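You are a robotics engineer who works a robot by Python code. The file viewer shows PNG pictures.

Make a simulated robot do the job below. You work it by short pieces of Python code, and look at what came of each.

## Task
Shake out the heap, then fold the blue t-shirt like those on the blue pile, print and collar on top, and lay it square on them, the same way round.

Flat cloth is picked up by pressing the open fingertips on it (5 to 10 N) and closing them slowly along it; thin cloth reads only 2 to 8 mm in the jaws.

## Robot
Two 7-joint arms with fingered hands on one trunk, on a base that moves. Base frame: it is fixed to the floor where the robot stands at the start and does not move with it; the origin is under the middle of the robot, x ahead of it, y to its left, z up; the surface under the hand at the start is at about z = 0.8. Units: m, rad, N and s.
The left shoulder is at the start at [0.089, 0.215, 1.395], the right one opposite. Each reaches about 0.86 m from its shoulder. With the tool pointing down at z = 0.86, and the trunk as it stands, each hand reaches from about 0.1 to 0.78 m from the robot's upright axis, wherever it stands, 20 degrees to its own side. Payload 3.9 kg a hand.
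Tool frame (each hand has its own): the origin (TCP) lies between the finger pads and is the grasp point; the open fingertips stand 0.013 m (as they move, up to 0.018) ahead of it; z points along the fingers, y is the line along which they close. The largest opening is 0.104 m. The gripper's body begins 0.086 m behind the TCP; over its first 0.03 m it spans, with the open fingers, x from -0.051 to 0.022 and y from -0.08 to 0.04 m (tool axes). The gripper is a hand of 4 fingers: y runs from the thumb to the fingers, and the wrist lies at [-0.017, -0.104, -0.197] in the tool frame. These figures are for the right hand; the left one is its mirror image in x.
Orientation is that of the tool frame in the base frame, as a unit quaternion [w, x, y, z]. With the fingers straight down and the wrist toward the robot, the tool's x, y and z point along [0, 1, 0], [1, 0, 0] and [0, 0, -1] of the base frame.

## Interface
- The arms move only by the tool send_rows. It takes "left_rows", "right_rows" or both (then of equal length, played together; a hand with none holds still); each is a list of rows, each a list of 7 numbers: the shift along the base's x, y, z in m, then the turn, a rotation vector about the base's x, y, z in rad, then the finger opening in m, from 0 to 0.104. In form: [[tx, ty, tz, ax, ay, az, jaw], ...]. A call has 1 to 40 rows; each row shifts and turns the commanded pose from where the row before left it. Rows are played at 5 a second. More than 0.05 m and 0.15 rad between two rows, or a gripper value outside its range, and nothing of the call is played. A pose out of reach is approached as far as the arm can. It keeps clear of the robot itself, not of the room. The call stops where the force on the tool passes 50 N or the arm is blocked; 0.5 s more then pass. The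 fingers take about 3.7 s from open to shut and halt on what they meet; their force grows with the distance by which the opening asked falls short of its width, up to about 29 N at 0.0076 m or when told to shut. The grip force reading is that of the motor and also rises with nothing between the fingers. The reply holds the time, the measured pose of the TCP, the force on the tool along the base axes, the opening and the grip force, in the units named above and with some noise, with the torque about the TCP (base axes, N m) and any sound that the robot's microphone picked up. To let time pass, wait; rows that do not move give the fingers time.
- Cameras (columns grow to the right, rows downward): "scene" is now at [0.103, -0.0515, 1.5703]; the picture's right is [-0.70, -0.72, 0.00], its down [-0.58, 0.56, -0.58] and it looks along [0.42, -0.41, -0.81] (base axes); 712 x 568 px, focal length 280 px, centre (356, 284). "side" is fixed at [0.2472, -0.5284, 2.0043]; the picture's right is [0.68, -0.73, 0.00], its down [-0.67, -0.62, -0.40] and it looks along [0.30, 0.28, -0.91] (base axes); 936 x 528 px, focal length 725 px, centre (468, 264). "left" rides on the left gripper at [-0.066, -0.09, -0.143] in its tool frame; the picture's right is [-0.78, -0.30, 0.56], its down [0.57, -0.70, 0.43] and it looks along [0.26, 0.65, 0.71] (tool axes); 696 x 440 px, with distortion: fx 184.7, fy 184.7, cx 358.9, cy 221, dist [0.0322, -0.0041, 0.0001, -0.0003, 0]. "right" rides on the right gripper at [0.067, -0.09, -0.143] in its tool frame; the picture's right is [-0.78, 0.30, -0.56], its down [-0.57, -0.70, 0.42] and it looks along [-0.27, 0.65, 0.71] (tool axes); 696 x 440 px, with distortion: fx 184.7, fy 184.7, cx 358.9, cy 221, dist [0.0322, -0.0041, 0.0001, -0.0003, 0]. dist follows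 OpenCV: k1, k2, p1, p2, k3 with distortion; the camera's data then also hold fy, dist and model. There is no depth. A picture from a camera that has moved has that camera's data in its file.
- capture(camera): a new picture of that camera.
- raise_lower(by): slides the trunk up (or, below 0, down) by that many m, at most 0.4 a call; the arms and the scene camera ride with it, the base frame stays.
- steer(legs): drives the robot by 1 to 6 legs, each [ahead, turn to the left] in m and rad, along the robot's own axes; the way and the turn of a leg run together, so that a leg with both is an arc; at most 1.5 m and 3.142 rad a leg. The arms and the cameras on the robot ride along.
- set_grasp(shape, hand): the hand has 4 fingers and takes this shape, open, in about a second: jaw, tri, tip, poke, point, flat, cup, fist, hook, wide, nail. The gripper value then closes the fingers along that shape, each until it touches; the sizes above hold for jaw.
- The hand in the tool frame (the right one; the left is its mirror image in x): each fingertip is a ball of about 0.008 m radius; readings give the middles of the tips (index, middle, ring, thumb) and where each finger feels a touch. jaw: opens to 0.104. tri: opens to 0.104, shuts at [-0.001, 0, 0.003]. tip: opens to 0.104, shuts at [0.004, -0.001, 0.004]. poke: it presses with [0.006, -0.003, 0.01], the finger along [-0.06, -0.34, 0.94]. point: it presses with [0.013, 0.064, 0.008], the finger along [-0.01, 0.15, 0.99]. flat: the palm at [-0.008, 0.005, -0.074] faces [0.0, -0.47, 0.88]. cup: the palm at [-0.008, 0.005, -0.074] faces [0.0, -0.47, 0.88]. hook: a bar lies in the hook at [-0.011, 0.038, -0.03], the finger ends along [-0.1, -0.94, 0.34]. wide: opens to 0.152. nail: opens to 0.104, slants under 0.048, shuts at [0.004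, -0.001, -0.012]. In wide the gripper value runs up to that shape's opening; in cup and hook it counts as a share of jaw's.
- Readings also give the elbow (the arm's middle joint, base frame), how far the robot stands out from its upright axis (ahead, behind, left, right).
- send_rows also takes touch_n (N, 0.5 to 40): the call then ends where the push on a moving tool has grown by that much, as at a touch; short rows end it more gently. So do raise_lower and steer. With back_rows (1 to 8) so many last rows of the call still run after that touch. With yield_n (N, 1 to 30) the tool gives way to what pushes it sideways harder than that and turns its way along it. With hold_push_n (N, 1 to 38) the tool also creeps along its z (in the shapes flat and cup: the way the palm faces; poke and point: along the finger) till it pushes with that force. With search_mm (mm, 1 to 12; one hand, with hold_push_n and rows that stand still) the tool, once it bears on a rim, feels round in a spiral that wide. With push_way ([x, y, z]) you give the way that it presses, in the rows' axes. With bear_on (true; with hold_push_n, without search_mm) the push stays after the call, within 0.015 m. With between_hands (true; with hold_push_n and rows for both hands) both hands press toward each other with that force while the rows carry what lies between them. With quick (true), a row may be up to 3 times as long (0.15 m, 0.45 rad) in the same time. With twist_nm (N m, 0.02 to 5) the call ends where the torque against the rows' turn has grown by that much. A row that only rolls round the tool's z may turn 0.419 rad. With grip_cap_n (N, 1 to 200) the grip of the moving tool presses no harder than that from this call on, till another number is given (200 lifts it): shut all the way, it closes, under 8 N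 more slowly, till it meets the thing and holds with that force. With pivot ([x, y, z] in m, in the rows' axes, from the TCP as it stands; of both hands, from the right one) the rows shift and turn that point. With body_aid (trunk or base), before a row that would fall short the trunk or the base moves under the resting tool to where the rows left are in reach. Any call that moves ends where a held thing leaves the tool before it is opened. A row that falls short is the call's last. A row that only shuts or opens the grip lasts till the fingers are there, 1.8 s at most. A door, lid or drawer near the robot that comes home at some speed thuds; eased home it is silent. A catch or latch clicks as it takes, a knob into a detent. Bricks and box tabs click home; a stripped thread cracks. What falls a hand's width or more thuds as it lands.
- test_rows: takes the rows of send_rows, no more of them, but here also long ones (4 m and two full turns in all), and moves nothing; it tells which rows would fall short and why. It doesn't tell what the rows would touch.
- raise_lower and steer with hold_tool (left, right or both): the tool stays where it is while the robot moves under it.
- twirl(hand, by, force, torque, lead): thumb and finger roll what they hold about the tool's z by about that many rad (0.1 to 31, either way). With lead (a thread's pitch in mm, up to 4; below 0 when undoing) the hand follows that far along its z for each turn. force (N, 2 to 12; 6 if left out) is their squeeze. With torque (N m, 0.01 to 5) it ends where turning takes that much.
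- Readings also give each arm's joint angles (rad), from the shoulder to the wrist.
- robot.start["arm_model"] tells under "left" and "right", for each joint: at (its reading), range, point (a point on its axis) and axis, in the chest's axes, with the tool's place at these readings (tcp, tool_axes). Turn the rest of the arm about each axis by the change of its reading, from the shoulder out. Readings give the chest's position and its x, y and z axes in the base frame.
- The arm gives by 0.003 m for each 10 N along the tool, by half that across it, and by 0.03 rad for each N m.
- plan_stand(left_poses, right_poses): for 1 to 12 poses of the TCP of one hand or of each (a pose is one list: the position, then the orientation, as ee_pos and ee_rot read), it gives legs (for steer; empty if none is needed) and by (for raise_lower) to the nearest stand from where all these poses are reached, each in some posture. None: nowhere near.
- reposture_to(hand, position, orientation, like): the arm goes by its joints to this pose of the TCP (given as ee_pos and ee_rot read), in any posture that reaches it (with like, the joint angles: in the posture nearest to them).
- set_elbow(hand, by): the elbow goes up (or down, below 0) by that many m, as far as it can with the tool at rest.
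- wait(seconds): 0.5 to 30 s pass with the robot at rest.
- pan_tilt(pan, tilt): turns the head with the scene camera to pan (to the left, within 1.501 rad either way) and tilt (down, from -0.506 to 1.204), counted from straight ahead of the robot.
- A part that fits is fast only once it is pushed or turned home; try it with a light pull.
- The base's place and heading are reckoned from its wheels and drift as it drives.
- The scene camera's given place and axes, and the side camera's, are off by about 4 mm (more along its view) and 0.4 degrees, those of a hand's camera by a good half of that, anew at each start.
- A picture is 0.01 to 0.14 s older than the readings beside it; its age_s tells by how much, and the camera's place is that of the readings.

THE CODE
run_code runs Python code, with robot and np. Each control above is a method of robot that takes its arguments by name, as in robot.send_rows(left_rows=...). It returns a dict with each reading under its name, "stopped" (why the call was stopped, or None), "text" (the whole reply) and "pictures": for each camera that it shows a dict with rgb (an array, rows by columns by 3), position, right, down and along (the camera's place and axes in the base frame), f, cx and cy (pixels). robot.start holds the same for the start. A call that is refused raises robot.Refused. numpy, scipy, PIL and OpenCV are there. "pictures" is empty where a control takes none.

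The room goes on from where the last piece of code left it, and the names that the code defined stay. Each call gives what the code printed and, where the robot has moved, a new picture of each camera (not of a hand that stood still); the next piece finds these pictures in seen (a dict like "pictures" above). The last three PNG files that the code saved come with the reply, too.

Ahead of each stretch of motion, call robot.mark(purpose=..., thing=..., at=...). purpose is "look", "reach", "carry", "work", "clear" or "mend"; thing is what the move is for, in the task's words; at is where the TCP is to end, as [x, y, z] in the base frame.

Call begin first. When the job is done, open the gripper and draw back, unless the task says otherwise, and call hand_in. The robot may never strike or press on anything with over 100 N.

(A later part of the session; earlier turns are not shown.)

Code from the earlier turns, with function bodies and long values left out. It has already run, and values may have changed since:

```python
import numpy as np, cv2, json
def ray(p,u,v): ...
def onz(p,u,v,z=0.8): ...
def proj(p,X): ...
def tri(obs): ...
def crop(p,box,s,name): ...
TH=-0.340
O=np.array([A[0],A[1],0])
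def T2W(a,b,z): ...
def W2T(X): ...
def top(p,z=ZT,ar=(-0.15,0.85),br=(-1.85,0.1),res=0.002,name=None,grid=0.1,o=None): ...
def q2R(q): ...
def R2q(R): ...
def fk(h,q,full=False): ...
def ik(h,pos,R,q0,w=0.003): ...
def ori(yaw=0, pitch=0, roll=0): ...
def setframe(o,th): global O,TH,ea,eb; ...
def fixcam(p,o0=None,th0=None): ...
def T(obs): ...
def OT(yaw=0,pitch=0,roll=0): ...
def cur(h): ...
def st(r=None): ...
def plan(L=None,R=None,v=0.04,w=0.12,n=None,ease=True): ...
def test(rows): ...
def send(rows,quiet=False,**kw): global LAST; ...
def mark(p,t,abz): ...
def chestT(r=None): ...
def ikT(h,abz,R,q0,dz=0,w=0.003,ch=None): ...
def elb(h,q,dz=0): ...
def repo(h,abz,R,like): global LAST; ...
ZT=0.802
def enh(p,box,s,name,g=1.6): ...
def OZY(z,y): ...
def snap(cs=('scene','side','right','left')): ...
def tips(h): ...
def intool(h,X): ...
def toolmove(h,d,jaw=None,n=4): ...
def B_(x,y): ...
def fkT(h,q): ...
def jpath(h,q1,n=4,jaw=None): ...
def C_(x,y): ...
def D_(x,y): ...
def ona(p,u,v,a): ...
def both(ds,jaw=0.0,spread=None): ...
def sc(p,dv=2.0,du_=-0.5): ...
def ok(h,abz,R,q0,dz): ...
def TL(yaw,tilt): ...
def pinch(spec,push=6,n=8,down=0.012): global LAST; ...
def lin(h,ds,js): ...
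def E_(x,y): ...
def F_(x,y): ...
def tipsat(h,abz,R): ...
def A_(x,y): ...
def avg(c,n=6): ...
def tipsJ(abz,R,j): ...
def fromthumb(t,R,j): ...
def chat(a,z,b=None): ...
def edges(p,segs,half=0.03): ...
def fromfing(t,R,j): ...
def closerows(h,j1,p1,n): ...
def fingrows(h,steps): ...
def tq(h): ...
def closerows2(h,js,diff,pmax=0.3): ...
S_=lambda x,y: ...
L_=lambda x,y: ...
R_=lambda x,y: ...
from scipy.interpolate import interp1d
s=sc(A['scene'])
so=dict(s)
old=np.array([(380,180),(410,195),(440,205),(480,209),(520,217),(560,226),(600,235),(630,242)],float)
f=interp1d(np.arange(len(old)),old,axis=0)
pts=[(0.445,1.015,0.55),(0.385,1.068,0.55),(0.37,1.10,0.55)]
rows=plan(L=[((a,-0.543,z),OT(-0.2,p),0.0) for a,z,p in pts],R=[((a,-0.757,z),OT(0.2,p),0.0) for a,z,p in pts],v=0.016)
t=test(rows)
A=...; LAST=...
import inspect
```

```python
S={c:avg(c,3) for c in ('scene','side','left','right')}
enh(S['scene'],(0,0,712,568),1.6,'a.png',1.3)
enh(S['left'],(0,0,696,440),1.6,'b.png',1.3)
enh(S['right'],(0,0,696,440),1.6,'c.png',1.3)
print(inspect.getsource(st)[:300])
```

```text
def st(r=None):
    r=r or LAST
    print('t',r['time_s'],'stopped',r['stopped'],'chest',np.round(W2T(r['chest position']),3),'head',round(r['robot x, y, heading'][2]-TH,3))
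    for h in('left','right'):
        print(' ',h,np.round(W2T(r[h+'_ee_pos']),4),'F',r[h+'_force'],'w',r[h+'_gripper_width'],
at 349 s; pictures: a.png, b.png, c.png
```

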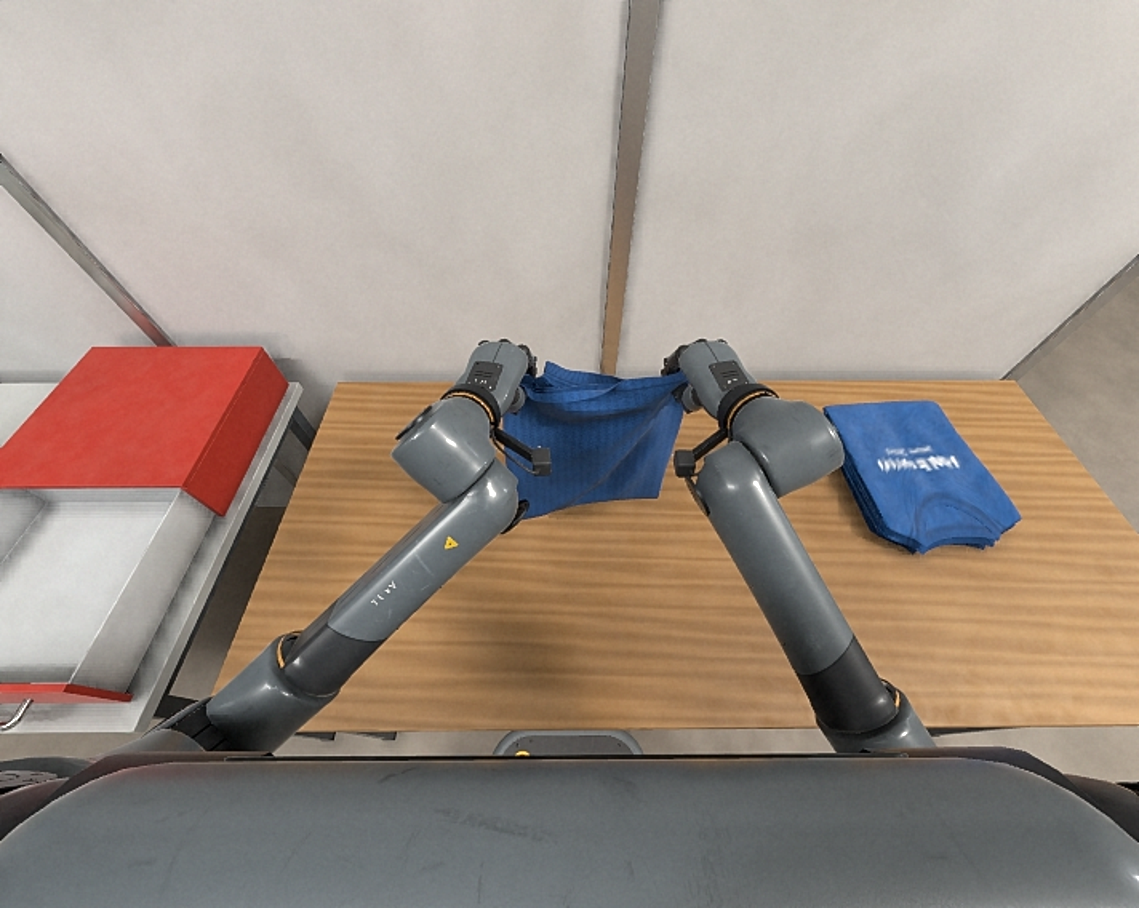

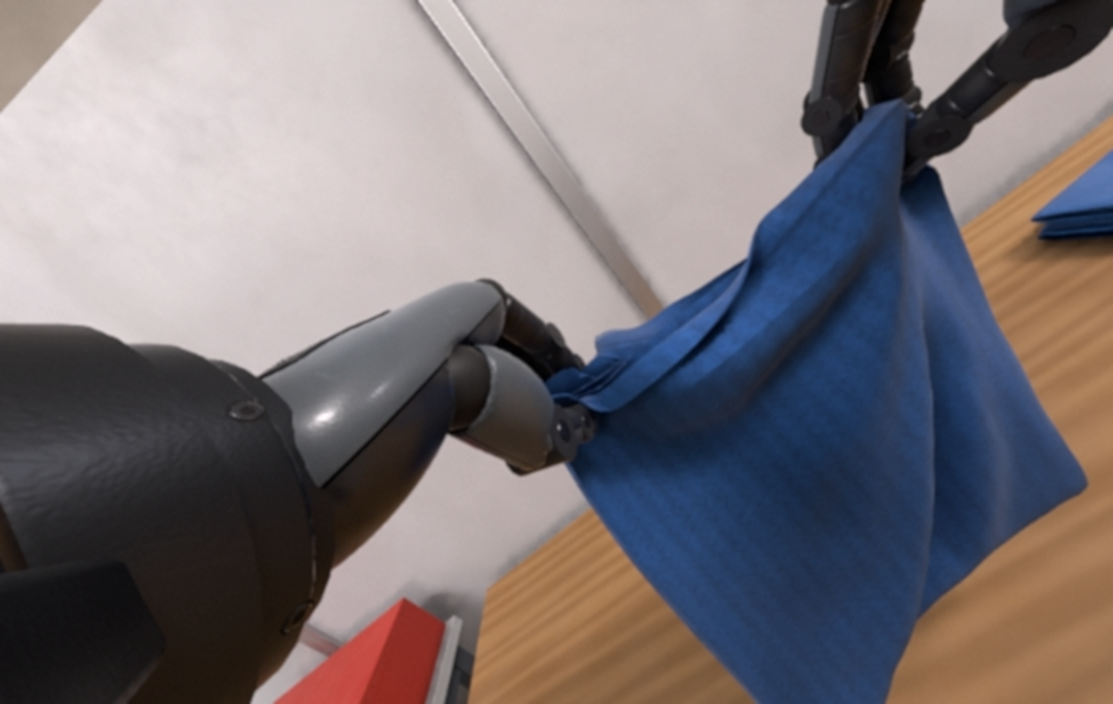

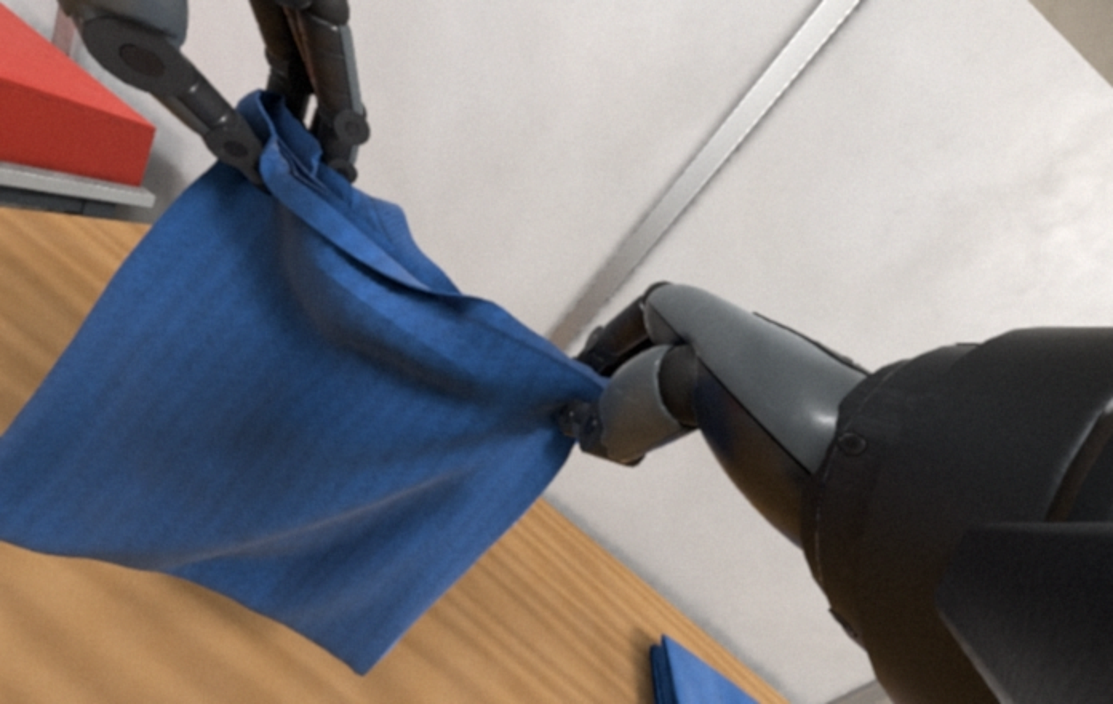

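```python
s=sc(S['scene']);sd=fixcam(S['side'])
print(T([(s,411.5,311),(S['left'],680,303),(S['right'],226,422)]))
print(T([(S['left'],680,303),(S['right'],226,422)]))
enh(S['side'],(0,0,936,528),1.4,'a.png',1.3)
enh(S['scene'],(280,190,470,350),6,'b.png',1.5)
```

```text
(array([ 0.345, -0.768,  0.947]), [array([0.3, 0.3]), array([-3.7, -2.1]), array([-2.1,  1.5])])
(array([ 0.345, -0.77 ,  0.944]), [array([-3.1, -1.7]), array([-1.7,  2.5])])
at 349 s; pictures: a.png, b.png
```

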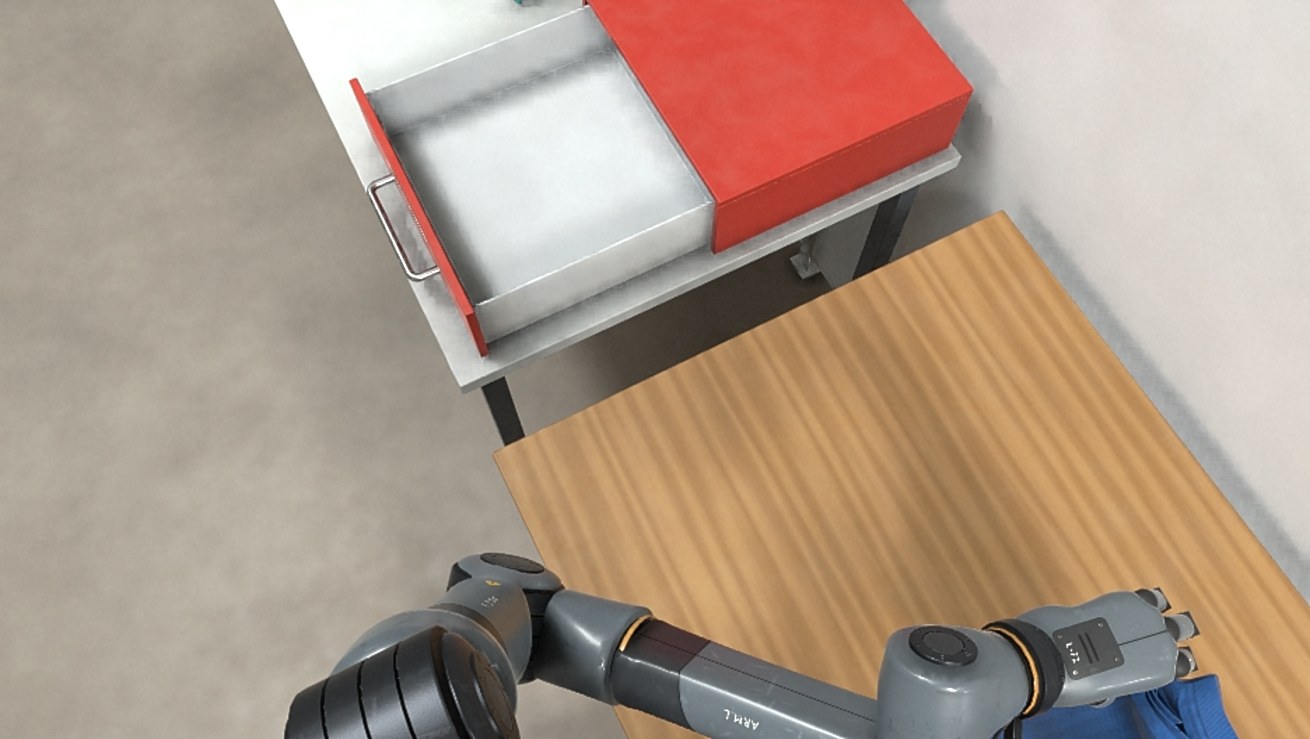

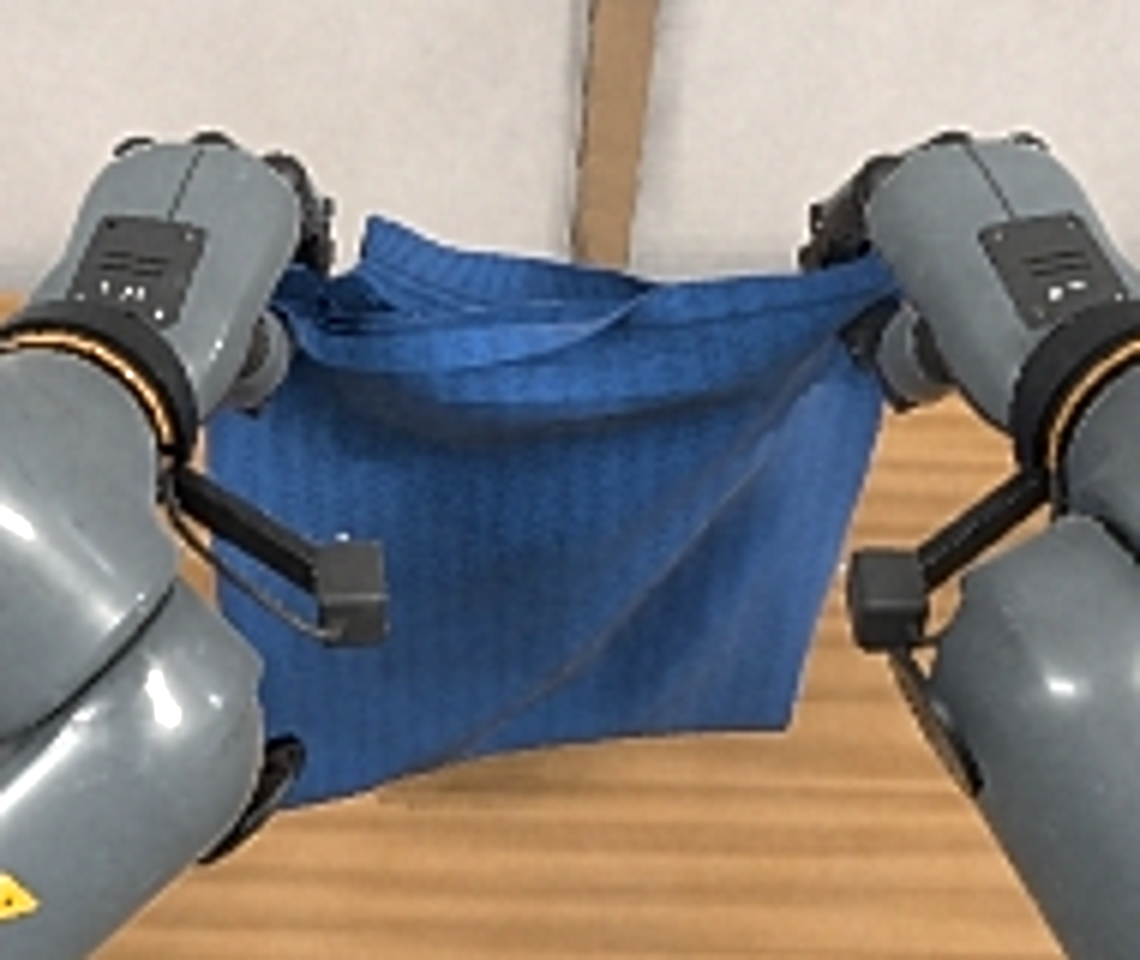

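```python
def curve_match(p1,pts1,p2,pts2):
    pts2=np.array(pts2,float);t=np.linspace(0,len(pts2)-1,200)
    dense=np.c_[np.interp(t,np.arange(len(pts2)),pts2[:,0]),np.interp(t,np.arange(len(pts2)),pts2[:,1])]
    for u,v in pts1:
        best=min(((np.abs(np.array(tri([(p1,u,v),(p2,x,y)])[1])).sum(),x,y) for x,y in dense))
        print((u,v),np.round(best,1),T([(p1,u,v),(p2,best[1],best[2])])[0])
pr=np.array([(362,675),(300,640),(230,598),(160,571),(80,556),(0,540)])/1.6
curve_match(s,[(411.7,311.7),(380,313),(363.3,315.3),(346.7,320),(328.3,324.7)],S['right'],pr)
pl=np.array([(1088,485),(1030,525),(970,572),(918,618),(885,704)])/1.6
curve_match(s,[(411.7,311.7),(380,313),(363.3,315.3),(346.7,320),(328.3,324.7)],S['left'],pl)
# neck point, hem top
print('left neck',T([(s,280+373/6,190+215/6),(S['left'],598/1.6,335/1.6),(S['right'],402/1.6,207/1.6)]))
enh(S['left'],(440,0,696,200),4.5,'a.png',1.7)
enh(S['right'],(250,150,450,330),5.5,'b.png',1.7)
enh(S['left'],(320,130,520,300),5.5,'c.png',1.7)
```

```text
(411.7, 311.7) [1.000e-01 2.262e+02 4.219e+02] [ 0.355 -0.772  0.927]
(380, 313) [3.000e-01 1.565e+02 3.814e+02] [ 0.347 -0.678  0.935]
(363.3, 315.3) [2.000e-01 1.169e+02 3.634e+02] [ 0.348 -0.629  0.921]
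(346.7, 320) [  0.   75.4 352.3] [ 0.352 -0.579  0.886]
(328.3, 324.7) [  3.1   0.  337.5] [ 0.331 -0.525  0.893]
(411.7, 311.7) [  1.3 680.  303.1] [ 0.342 -0.767  0.948]
(380, 313) [2.000e-01 6.089e+02 3.554e+02] [ 0.336 -0.676  0.953]
(363.3, 315.3) [4.000e-01 5.734e+02 3.871e+02] [ 0.338 -0.629  0.937]
(346.7, 320) [1.000e-01 5.560e+02 4.324e+02] [ 0.316 -0.581  0.95 ]
(328.3, 324.7) [ 49.8 553.1 440. ] [ 0.289 -0.555  0.996]
left neck (array([ 0.409, -0.583,  1.219]), [array([ 2.4, -1.5]), array([-1.6,  1.7]), array([-4.4, -0.7])])
at 349 s; pictures: a.png, b.png, c.png
```

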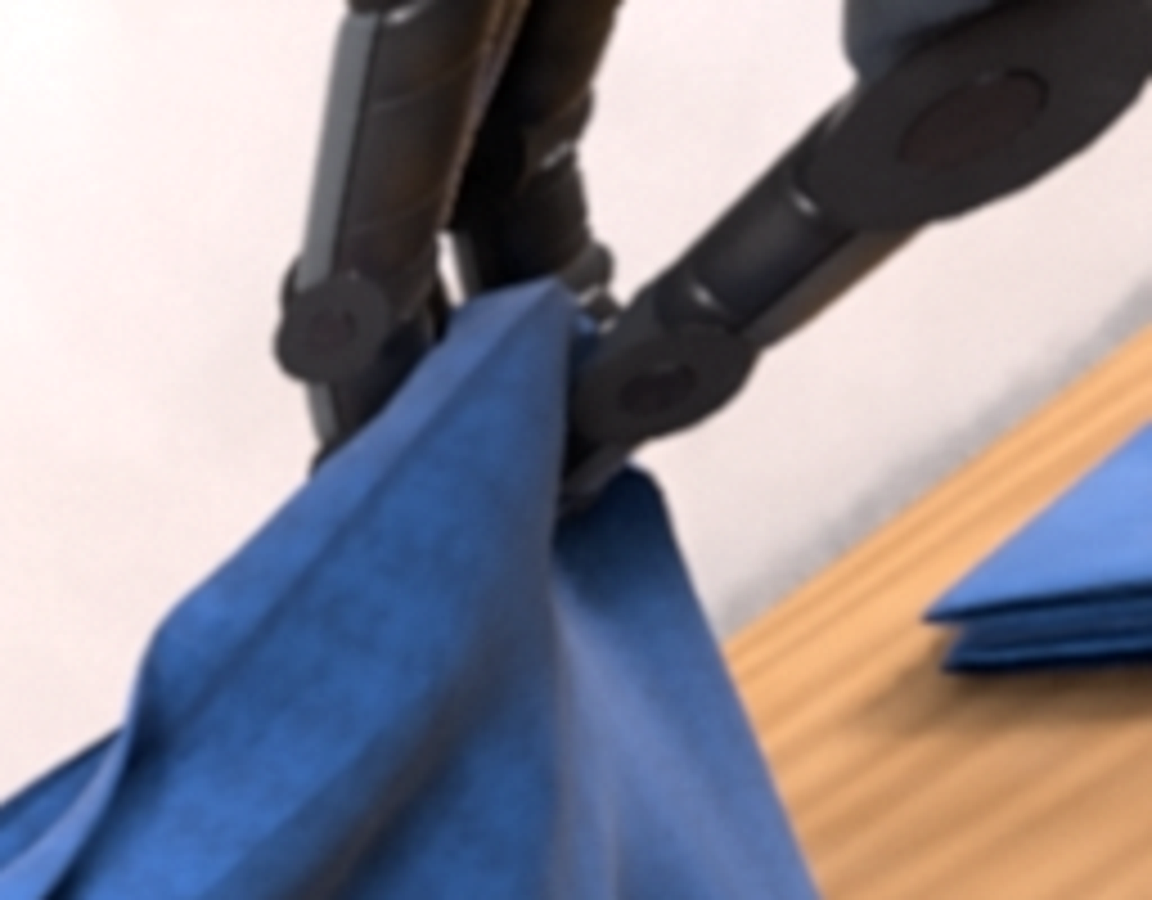

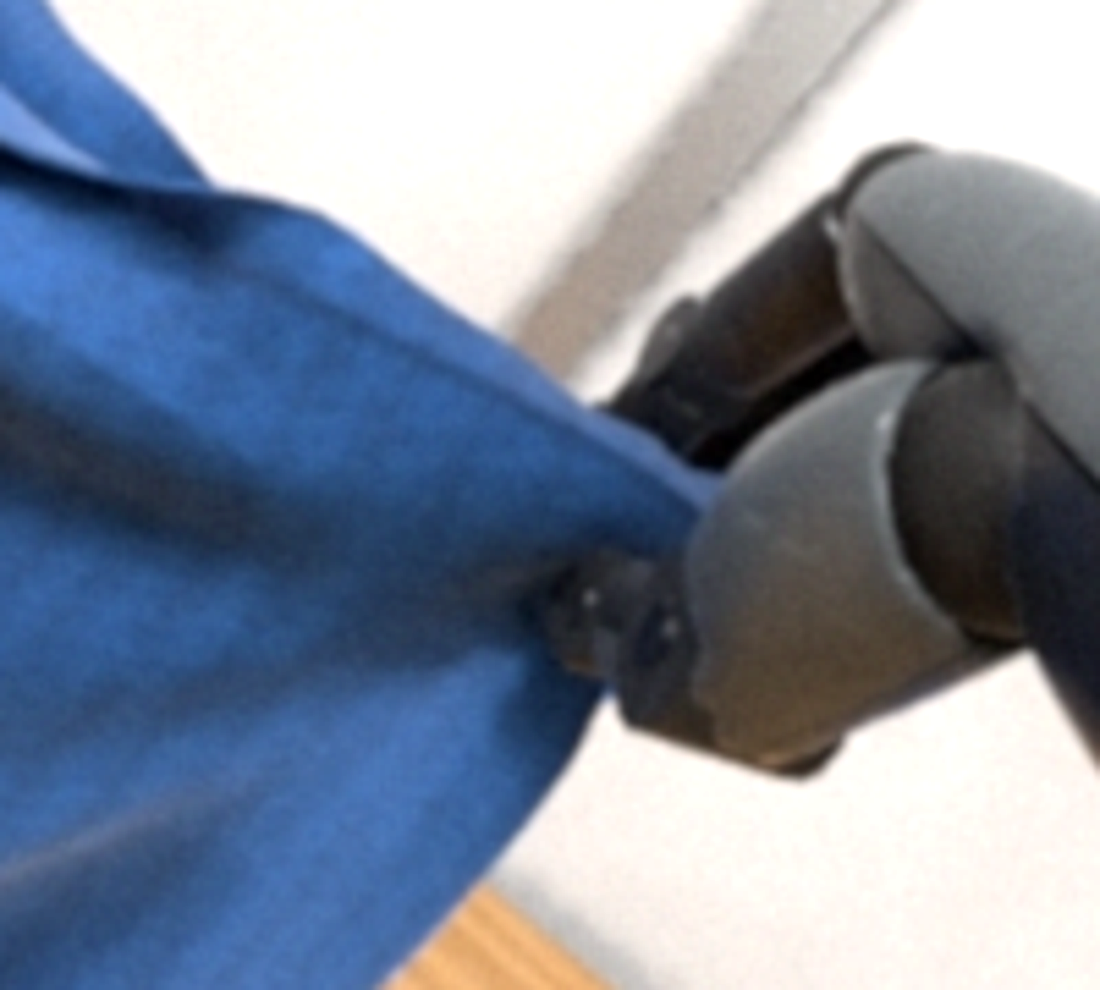

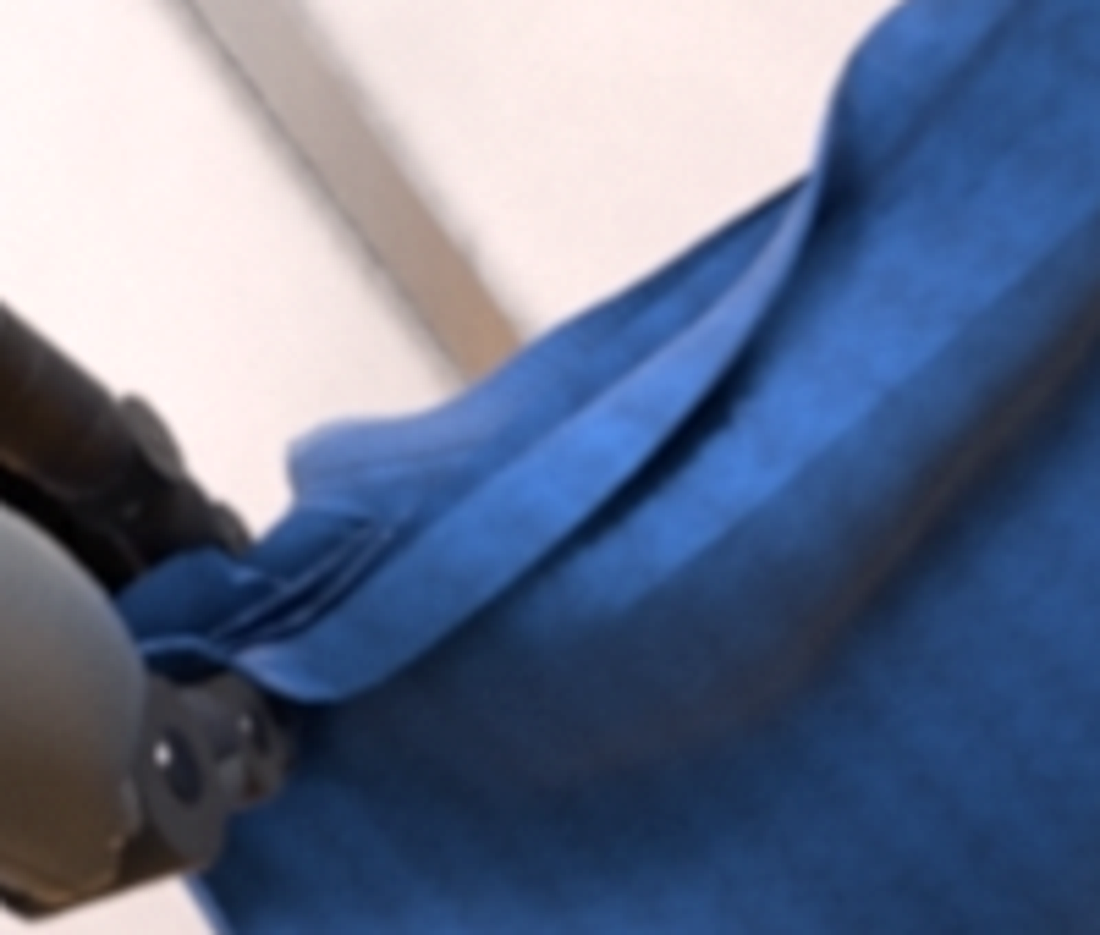

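```python
print('left corner',T([(s,318,327.5),(S['right'],-39,327.5),(S['left'],528,515)]))
print([ (k,v) for k,v in LAST.items() if k.startswith('stands') or k.startswith('robot x') or k.startswith('trunk') or k.startswith('head')])
print(W2T([*LAST['robot x, y, heading'][:2],0]))
enh(robot.start['pictures']['scene'],(0,0,712,568),1.6,'a.png',1.2)
enh(S['scene'],(480,220,680,370),5.5,'b.png',1.3)
```

```text
left corner (array([ 0.313, -0.503,  0.904]), [array([2.2, 1.5]), array([-15. ,   3.6]), array([-13.6, -15.3])])
[('trunk travel left (down, up)', [-0.896, 0.044]), ('robot x, y, heading', [0.0591, -0.5899, -0.333]), ('stands out', [0.59, 0.24, 0.4, 0.38]), ('head pan, tilt', [0.0, 0.951])]
[-0.18725439 -0.59828291  0.        ]
at 349 s; pictures: a.png, b.png
```

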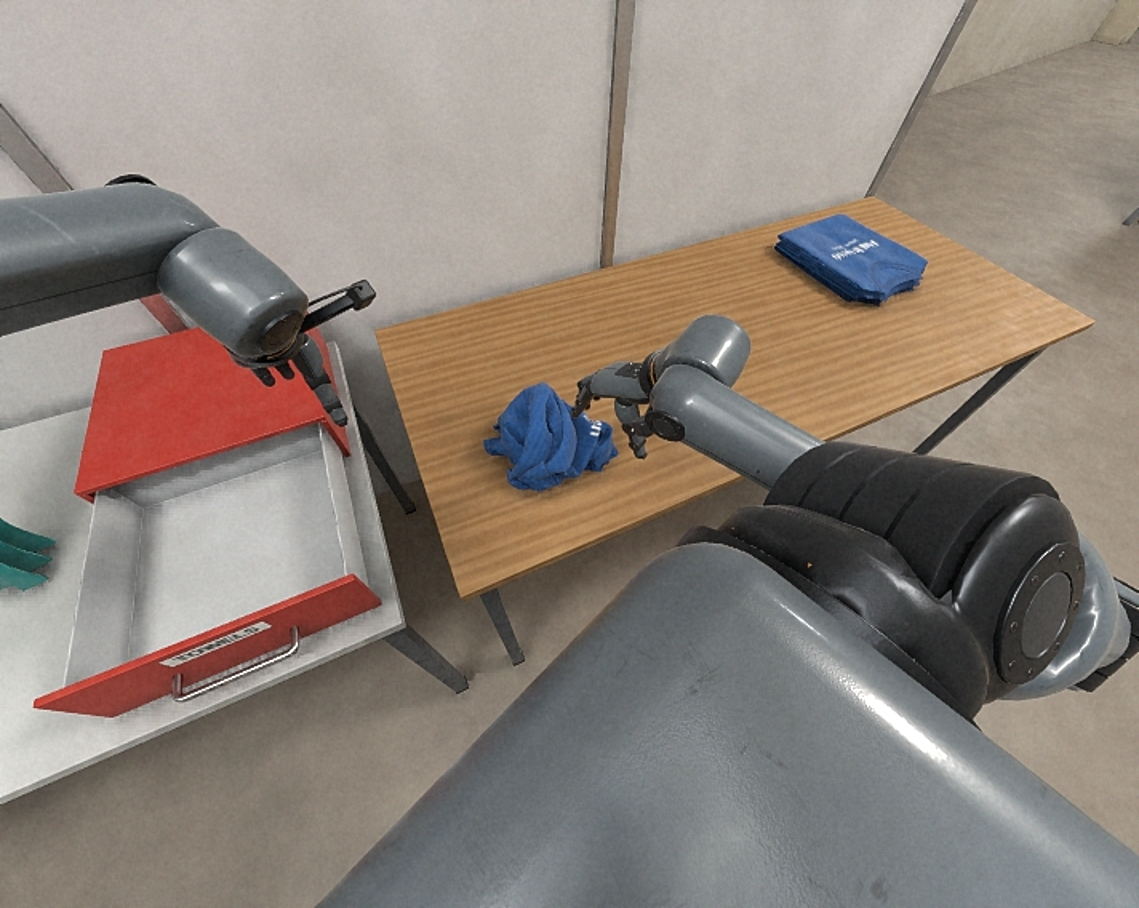

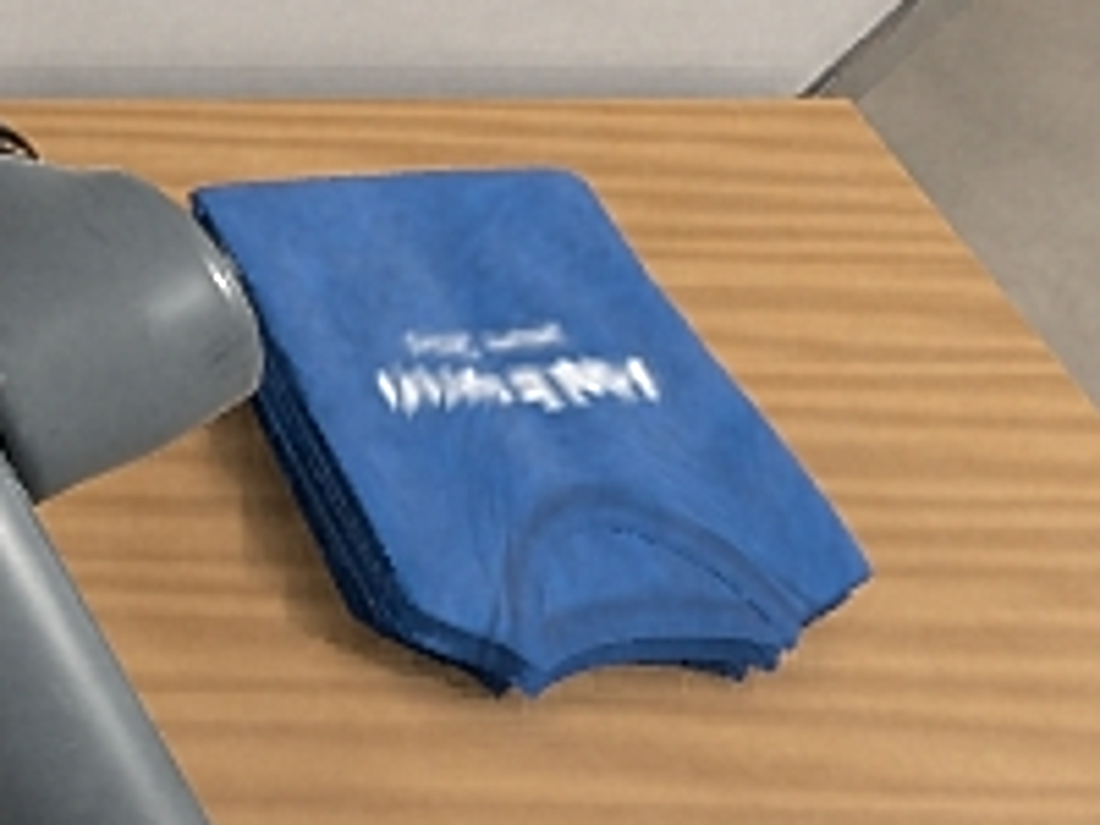

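```python
mark('carry','folded blue t-shirt',(0.36,-1.36,1.20))
LAST=robot.steer(legs=[[-0.28,-1.571],[0.76,0]])
st();print(W2T([*LAST['robot x, y, heading'][:2],0]))
```

```text
t 357.5 stopped None chest [-0.319 -1.169  1.443] head -1.505
  left [-0.2206 -1.7192  1.2015] F [0.3, 0.2, -1.0] w 0.0076 g 28.9 q [0.115, 0.422, -0.674, 2.155, -0.349, -0.997, 0.782] elb [ 0.01 -1.28  1.18]
  right [-0.4335 -1.7351  1.2014] F [0.3, -1.4, -1.0] w 0.0041 g 29.2 q [-0.068, 0.347, -0.377, 2.248, -0.068, -0.892, 0.379] elb [-0.62 -1.27  1.17]
  > cut short: leg 1
[-0.31821371 -1.16889998  0.        ]
at 358 s; pictures: scene, right, left, side
```

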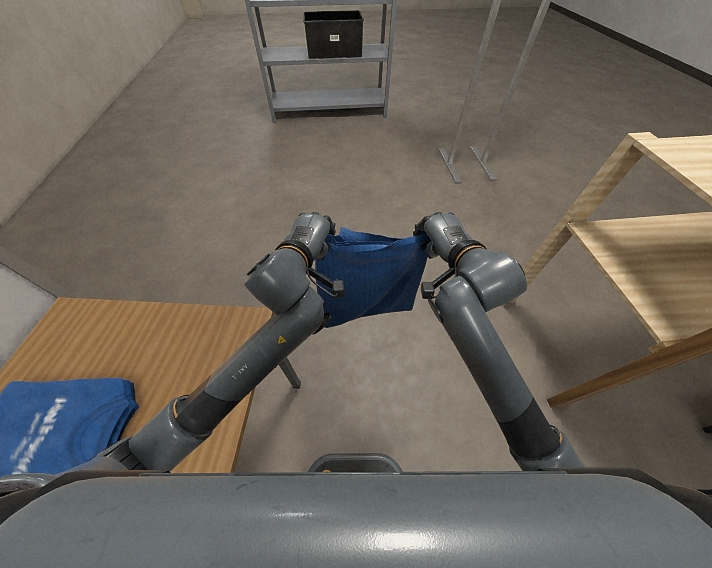

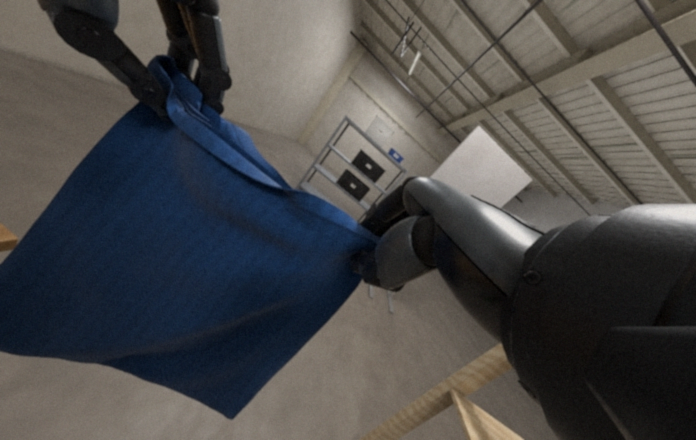

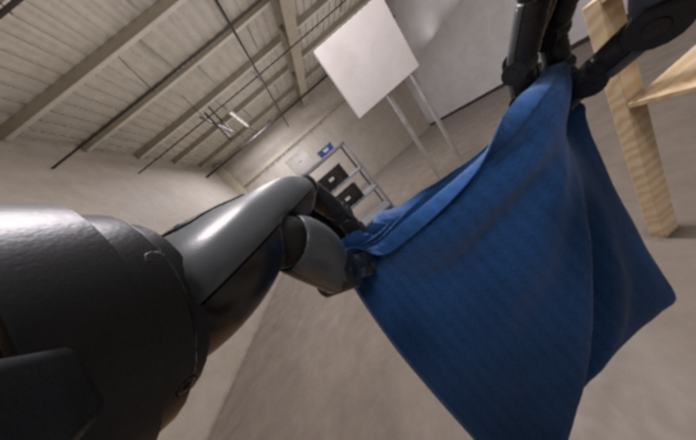

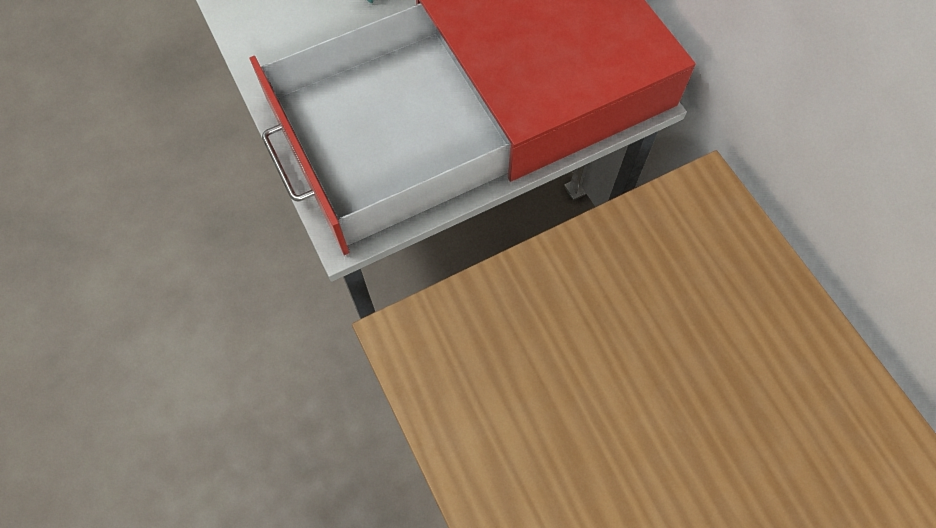

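```python
print(LAST['text'])
s=sc(avg('scene',3))
e=edges(s,[('a',0,(-1.42,-1.27),1),('a',0,(-1.75,-1.62),1),('b',-1.775,(0.1,0.72),1)],half=0.06)
top(s,ZT,(-1.5,0.9),(-2.3,-1.0),0.002,'a.png')
```

```text
time_s: 357.5
left_ee_pos: [-0.3346, -1.6399, 1.2015]
left_ee_rot: [0.266, 0.936, -0.221, -0.064]
left_force: [0.3, 0.2, -1.0]
left_ft_torque: [-0.04, 0.12, -0.03]
left_gripper_width: 0.0076
left_gripper_force: 28.9
left_shape: jaw
left_fingertips: [[-0.0082, 0.015, 0.0045], [0.011, 0.0132, 0.0045], [0.0301, 0.0062, 0.0006], [-0.0022, -0.0061, 0.0015]]
left_joint angles: [0.115, 0.422, -0.674, 2.155, -0.349, -0.997, 0.782]
left_elbow: [0.028, -1.2981, 1.1761]
right_ee_pos: [-0.5412, -1.5862, 1.2014]
right_ee_rot: [0.272, 0.962, -0.022, -0.009]
right_force: [0.3, -1.4, -1.0]
right_ft_torque: [0.01, -0.01, 0.0]
right_gripper_width: 0.0041
right_gripper_force: 29.2
right_shape: jaw
right_fingertips: [[0.0081, 0.0108, 0.0045], [-0.0113, 0.0099, 0.0029], [-0.0299, 0.0038, 0.0008], [-0.0007, -0.0023, 0.0005]]
right_joint angles: [-0.068, 0.347, -0.377, 2.248, -0.068, -0.892, 0.379]
right_elbow: [-0.571, -1.0809, 1.1668]
trunk travel left (down, up): [-0.896, 0.044]
robot x, y, heading: [-0.2492, -1.0876, -1.834]
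stands out: [0.59, 0.24, 0.4, 0.38]
chest position: [-0.2499, -1.0873, 1.4434]
chest axes: [[-0.2619, -0.9651, 0.001], [0.9651, -0.2619, 0.0], [0.0003, 0.001, 1.0]]
head pan, tilt: [0.0, 0.951]
cut short: leg 1
a 0 at -1.362 -> -0.0029 slope -0.0154 n 11 sd 0.0003
a 0 at -1.715 -> 0.0128 slope -0.1256 n 8 sd 0.0245
b -1.775 at 0.41 -> -1.7805 slope 0.0034 n 14 sd 0.0009
at 362 s; pictures: a.png
```

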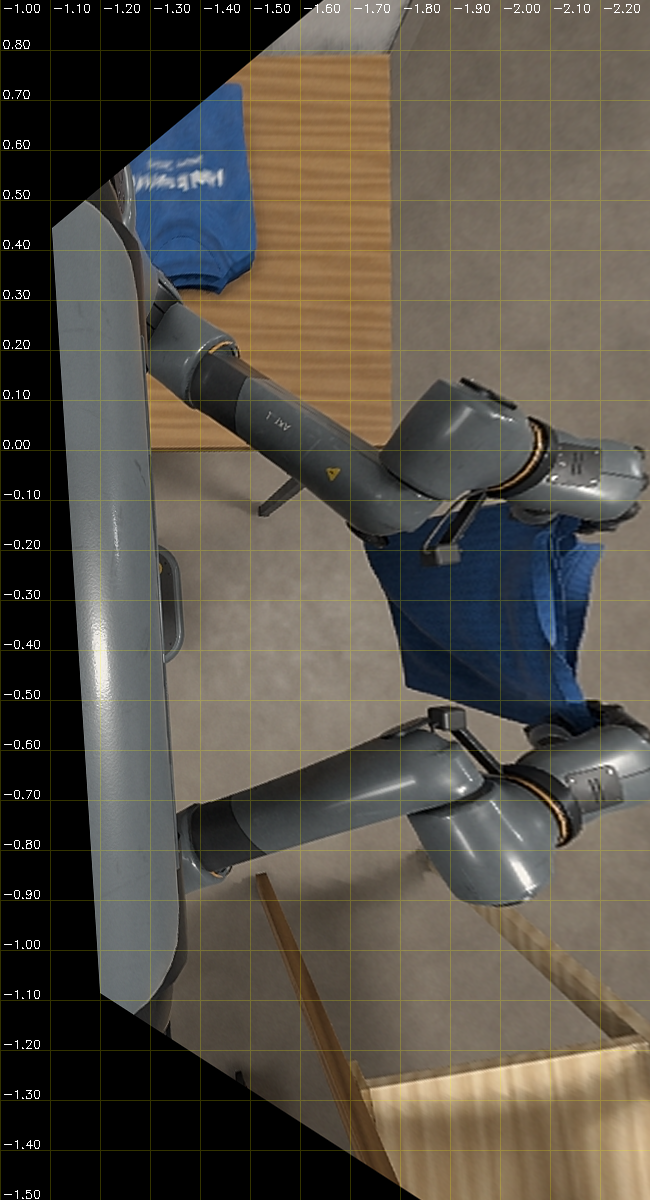

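```python
LAST=robot.steer(legs=[[0.075,0],[0.165,1.575]])
st();print(W2T([*LAST['robot x, y, heading'][:2],0]))
```

```text
t 369.1 stopped None chest [-0.202 -1.339  1.443] head 0.078
  left [ 0.3474 -1.2355  1.2007] F [-0.5, 0.5, -1.0] w 0.0054 g 28.6 q [0.115, 0.422, -0.672, 2.155, -0.342, -0.997, 0.778] elb [-0.1  -1.01  1.18]
  right [ 0.3654 -1.4483  1.2003] F [1.3, 0.4, -1.1] w 0.0038 g 29.0 q [-0.068, 0.347, -0.375, 2.246, -0.068, -0.892, 0.379] elb [-0.1  -1.64  1.17]
[-0.20283911 -1.34063359  0.        ]
at 369 s; pictures: scene, right, left, side
```

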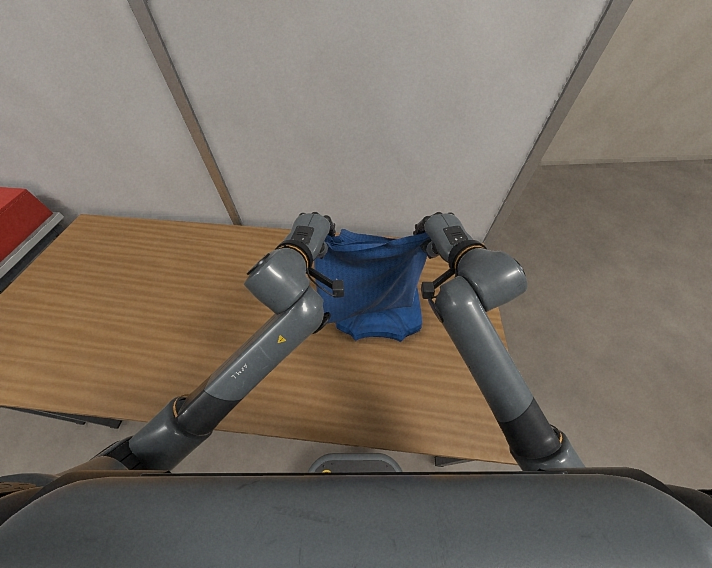

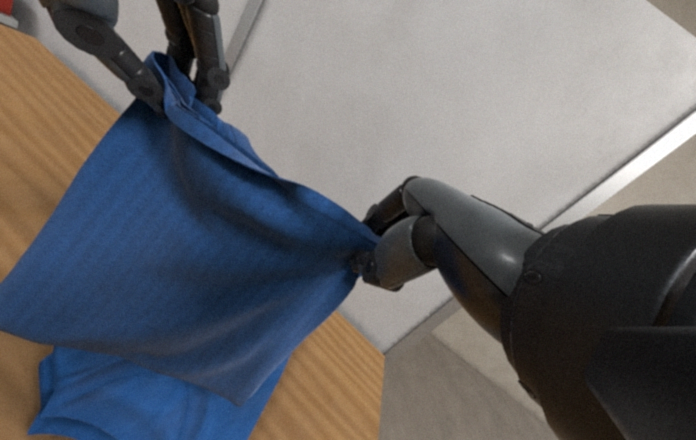

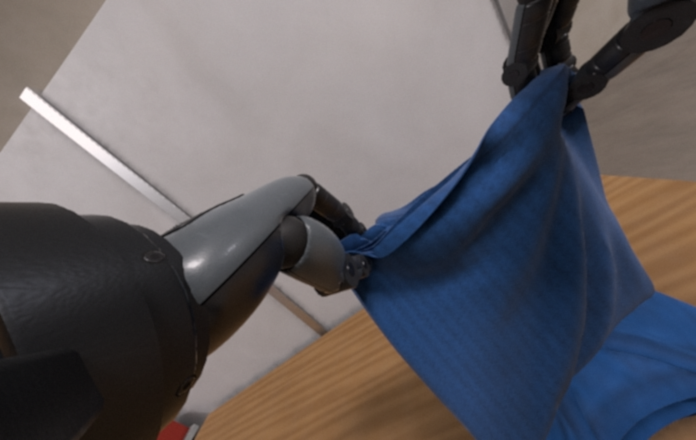

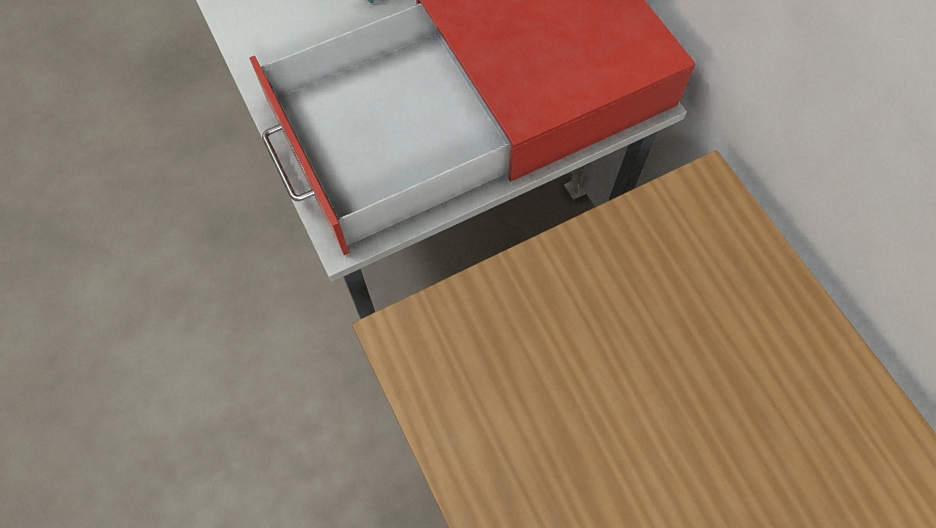

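```python
S2={c:avg(c,3) for c in ('scene','left','right')}
s=sc(S2['scene'])
e=edges(s,[('a',0,(-0.95,-0.7),1),('a',0,(-1.65,-1.15),1),('a',0.777,(-1.0,-0.2),-1),('b',-1.775,(0.15,0.40),1)],half=0.05)
enh(S2['scene'],(280,190,470,350),6,'a.png',1.5)
enh(S2['right'],(90,0,390,280),3.6,'b.png',1.7)
enh(S2['left'],(320,30,620,310),3.6,'c.png',1.7)
```

```text
a 0 at -0.78 -> 0.0161 slope -0.0575 n 6 sd 0.02
a 0 at -1.39 -> -0.0106 slope 0.1202 n 13 sd 0.0118
a 0.777 at -0.6 -> 0.8118 slope 0.0186 n 12 sd 0.0015
b -1.775 none
at 370 s; pictures: a.png, b.png, c.png
```

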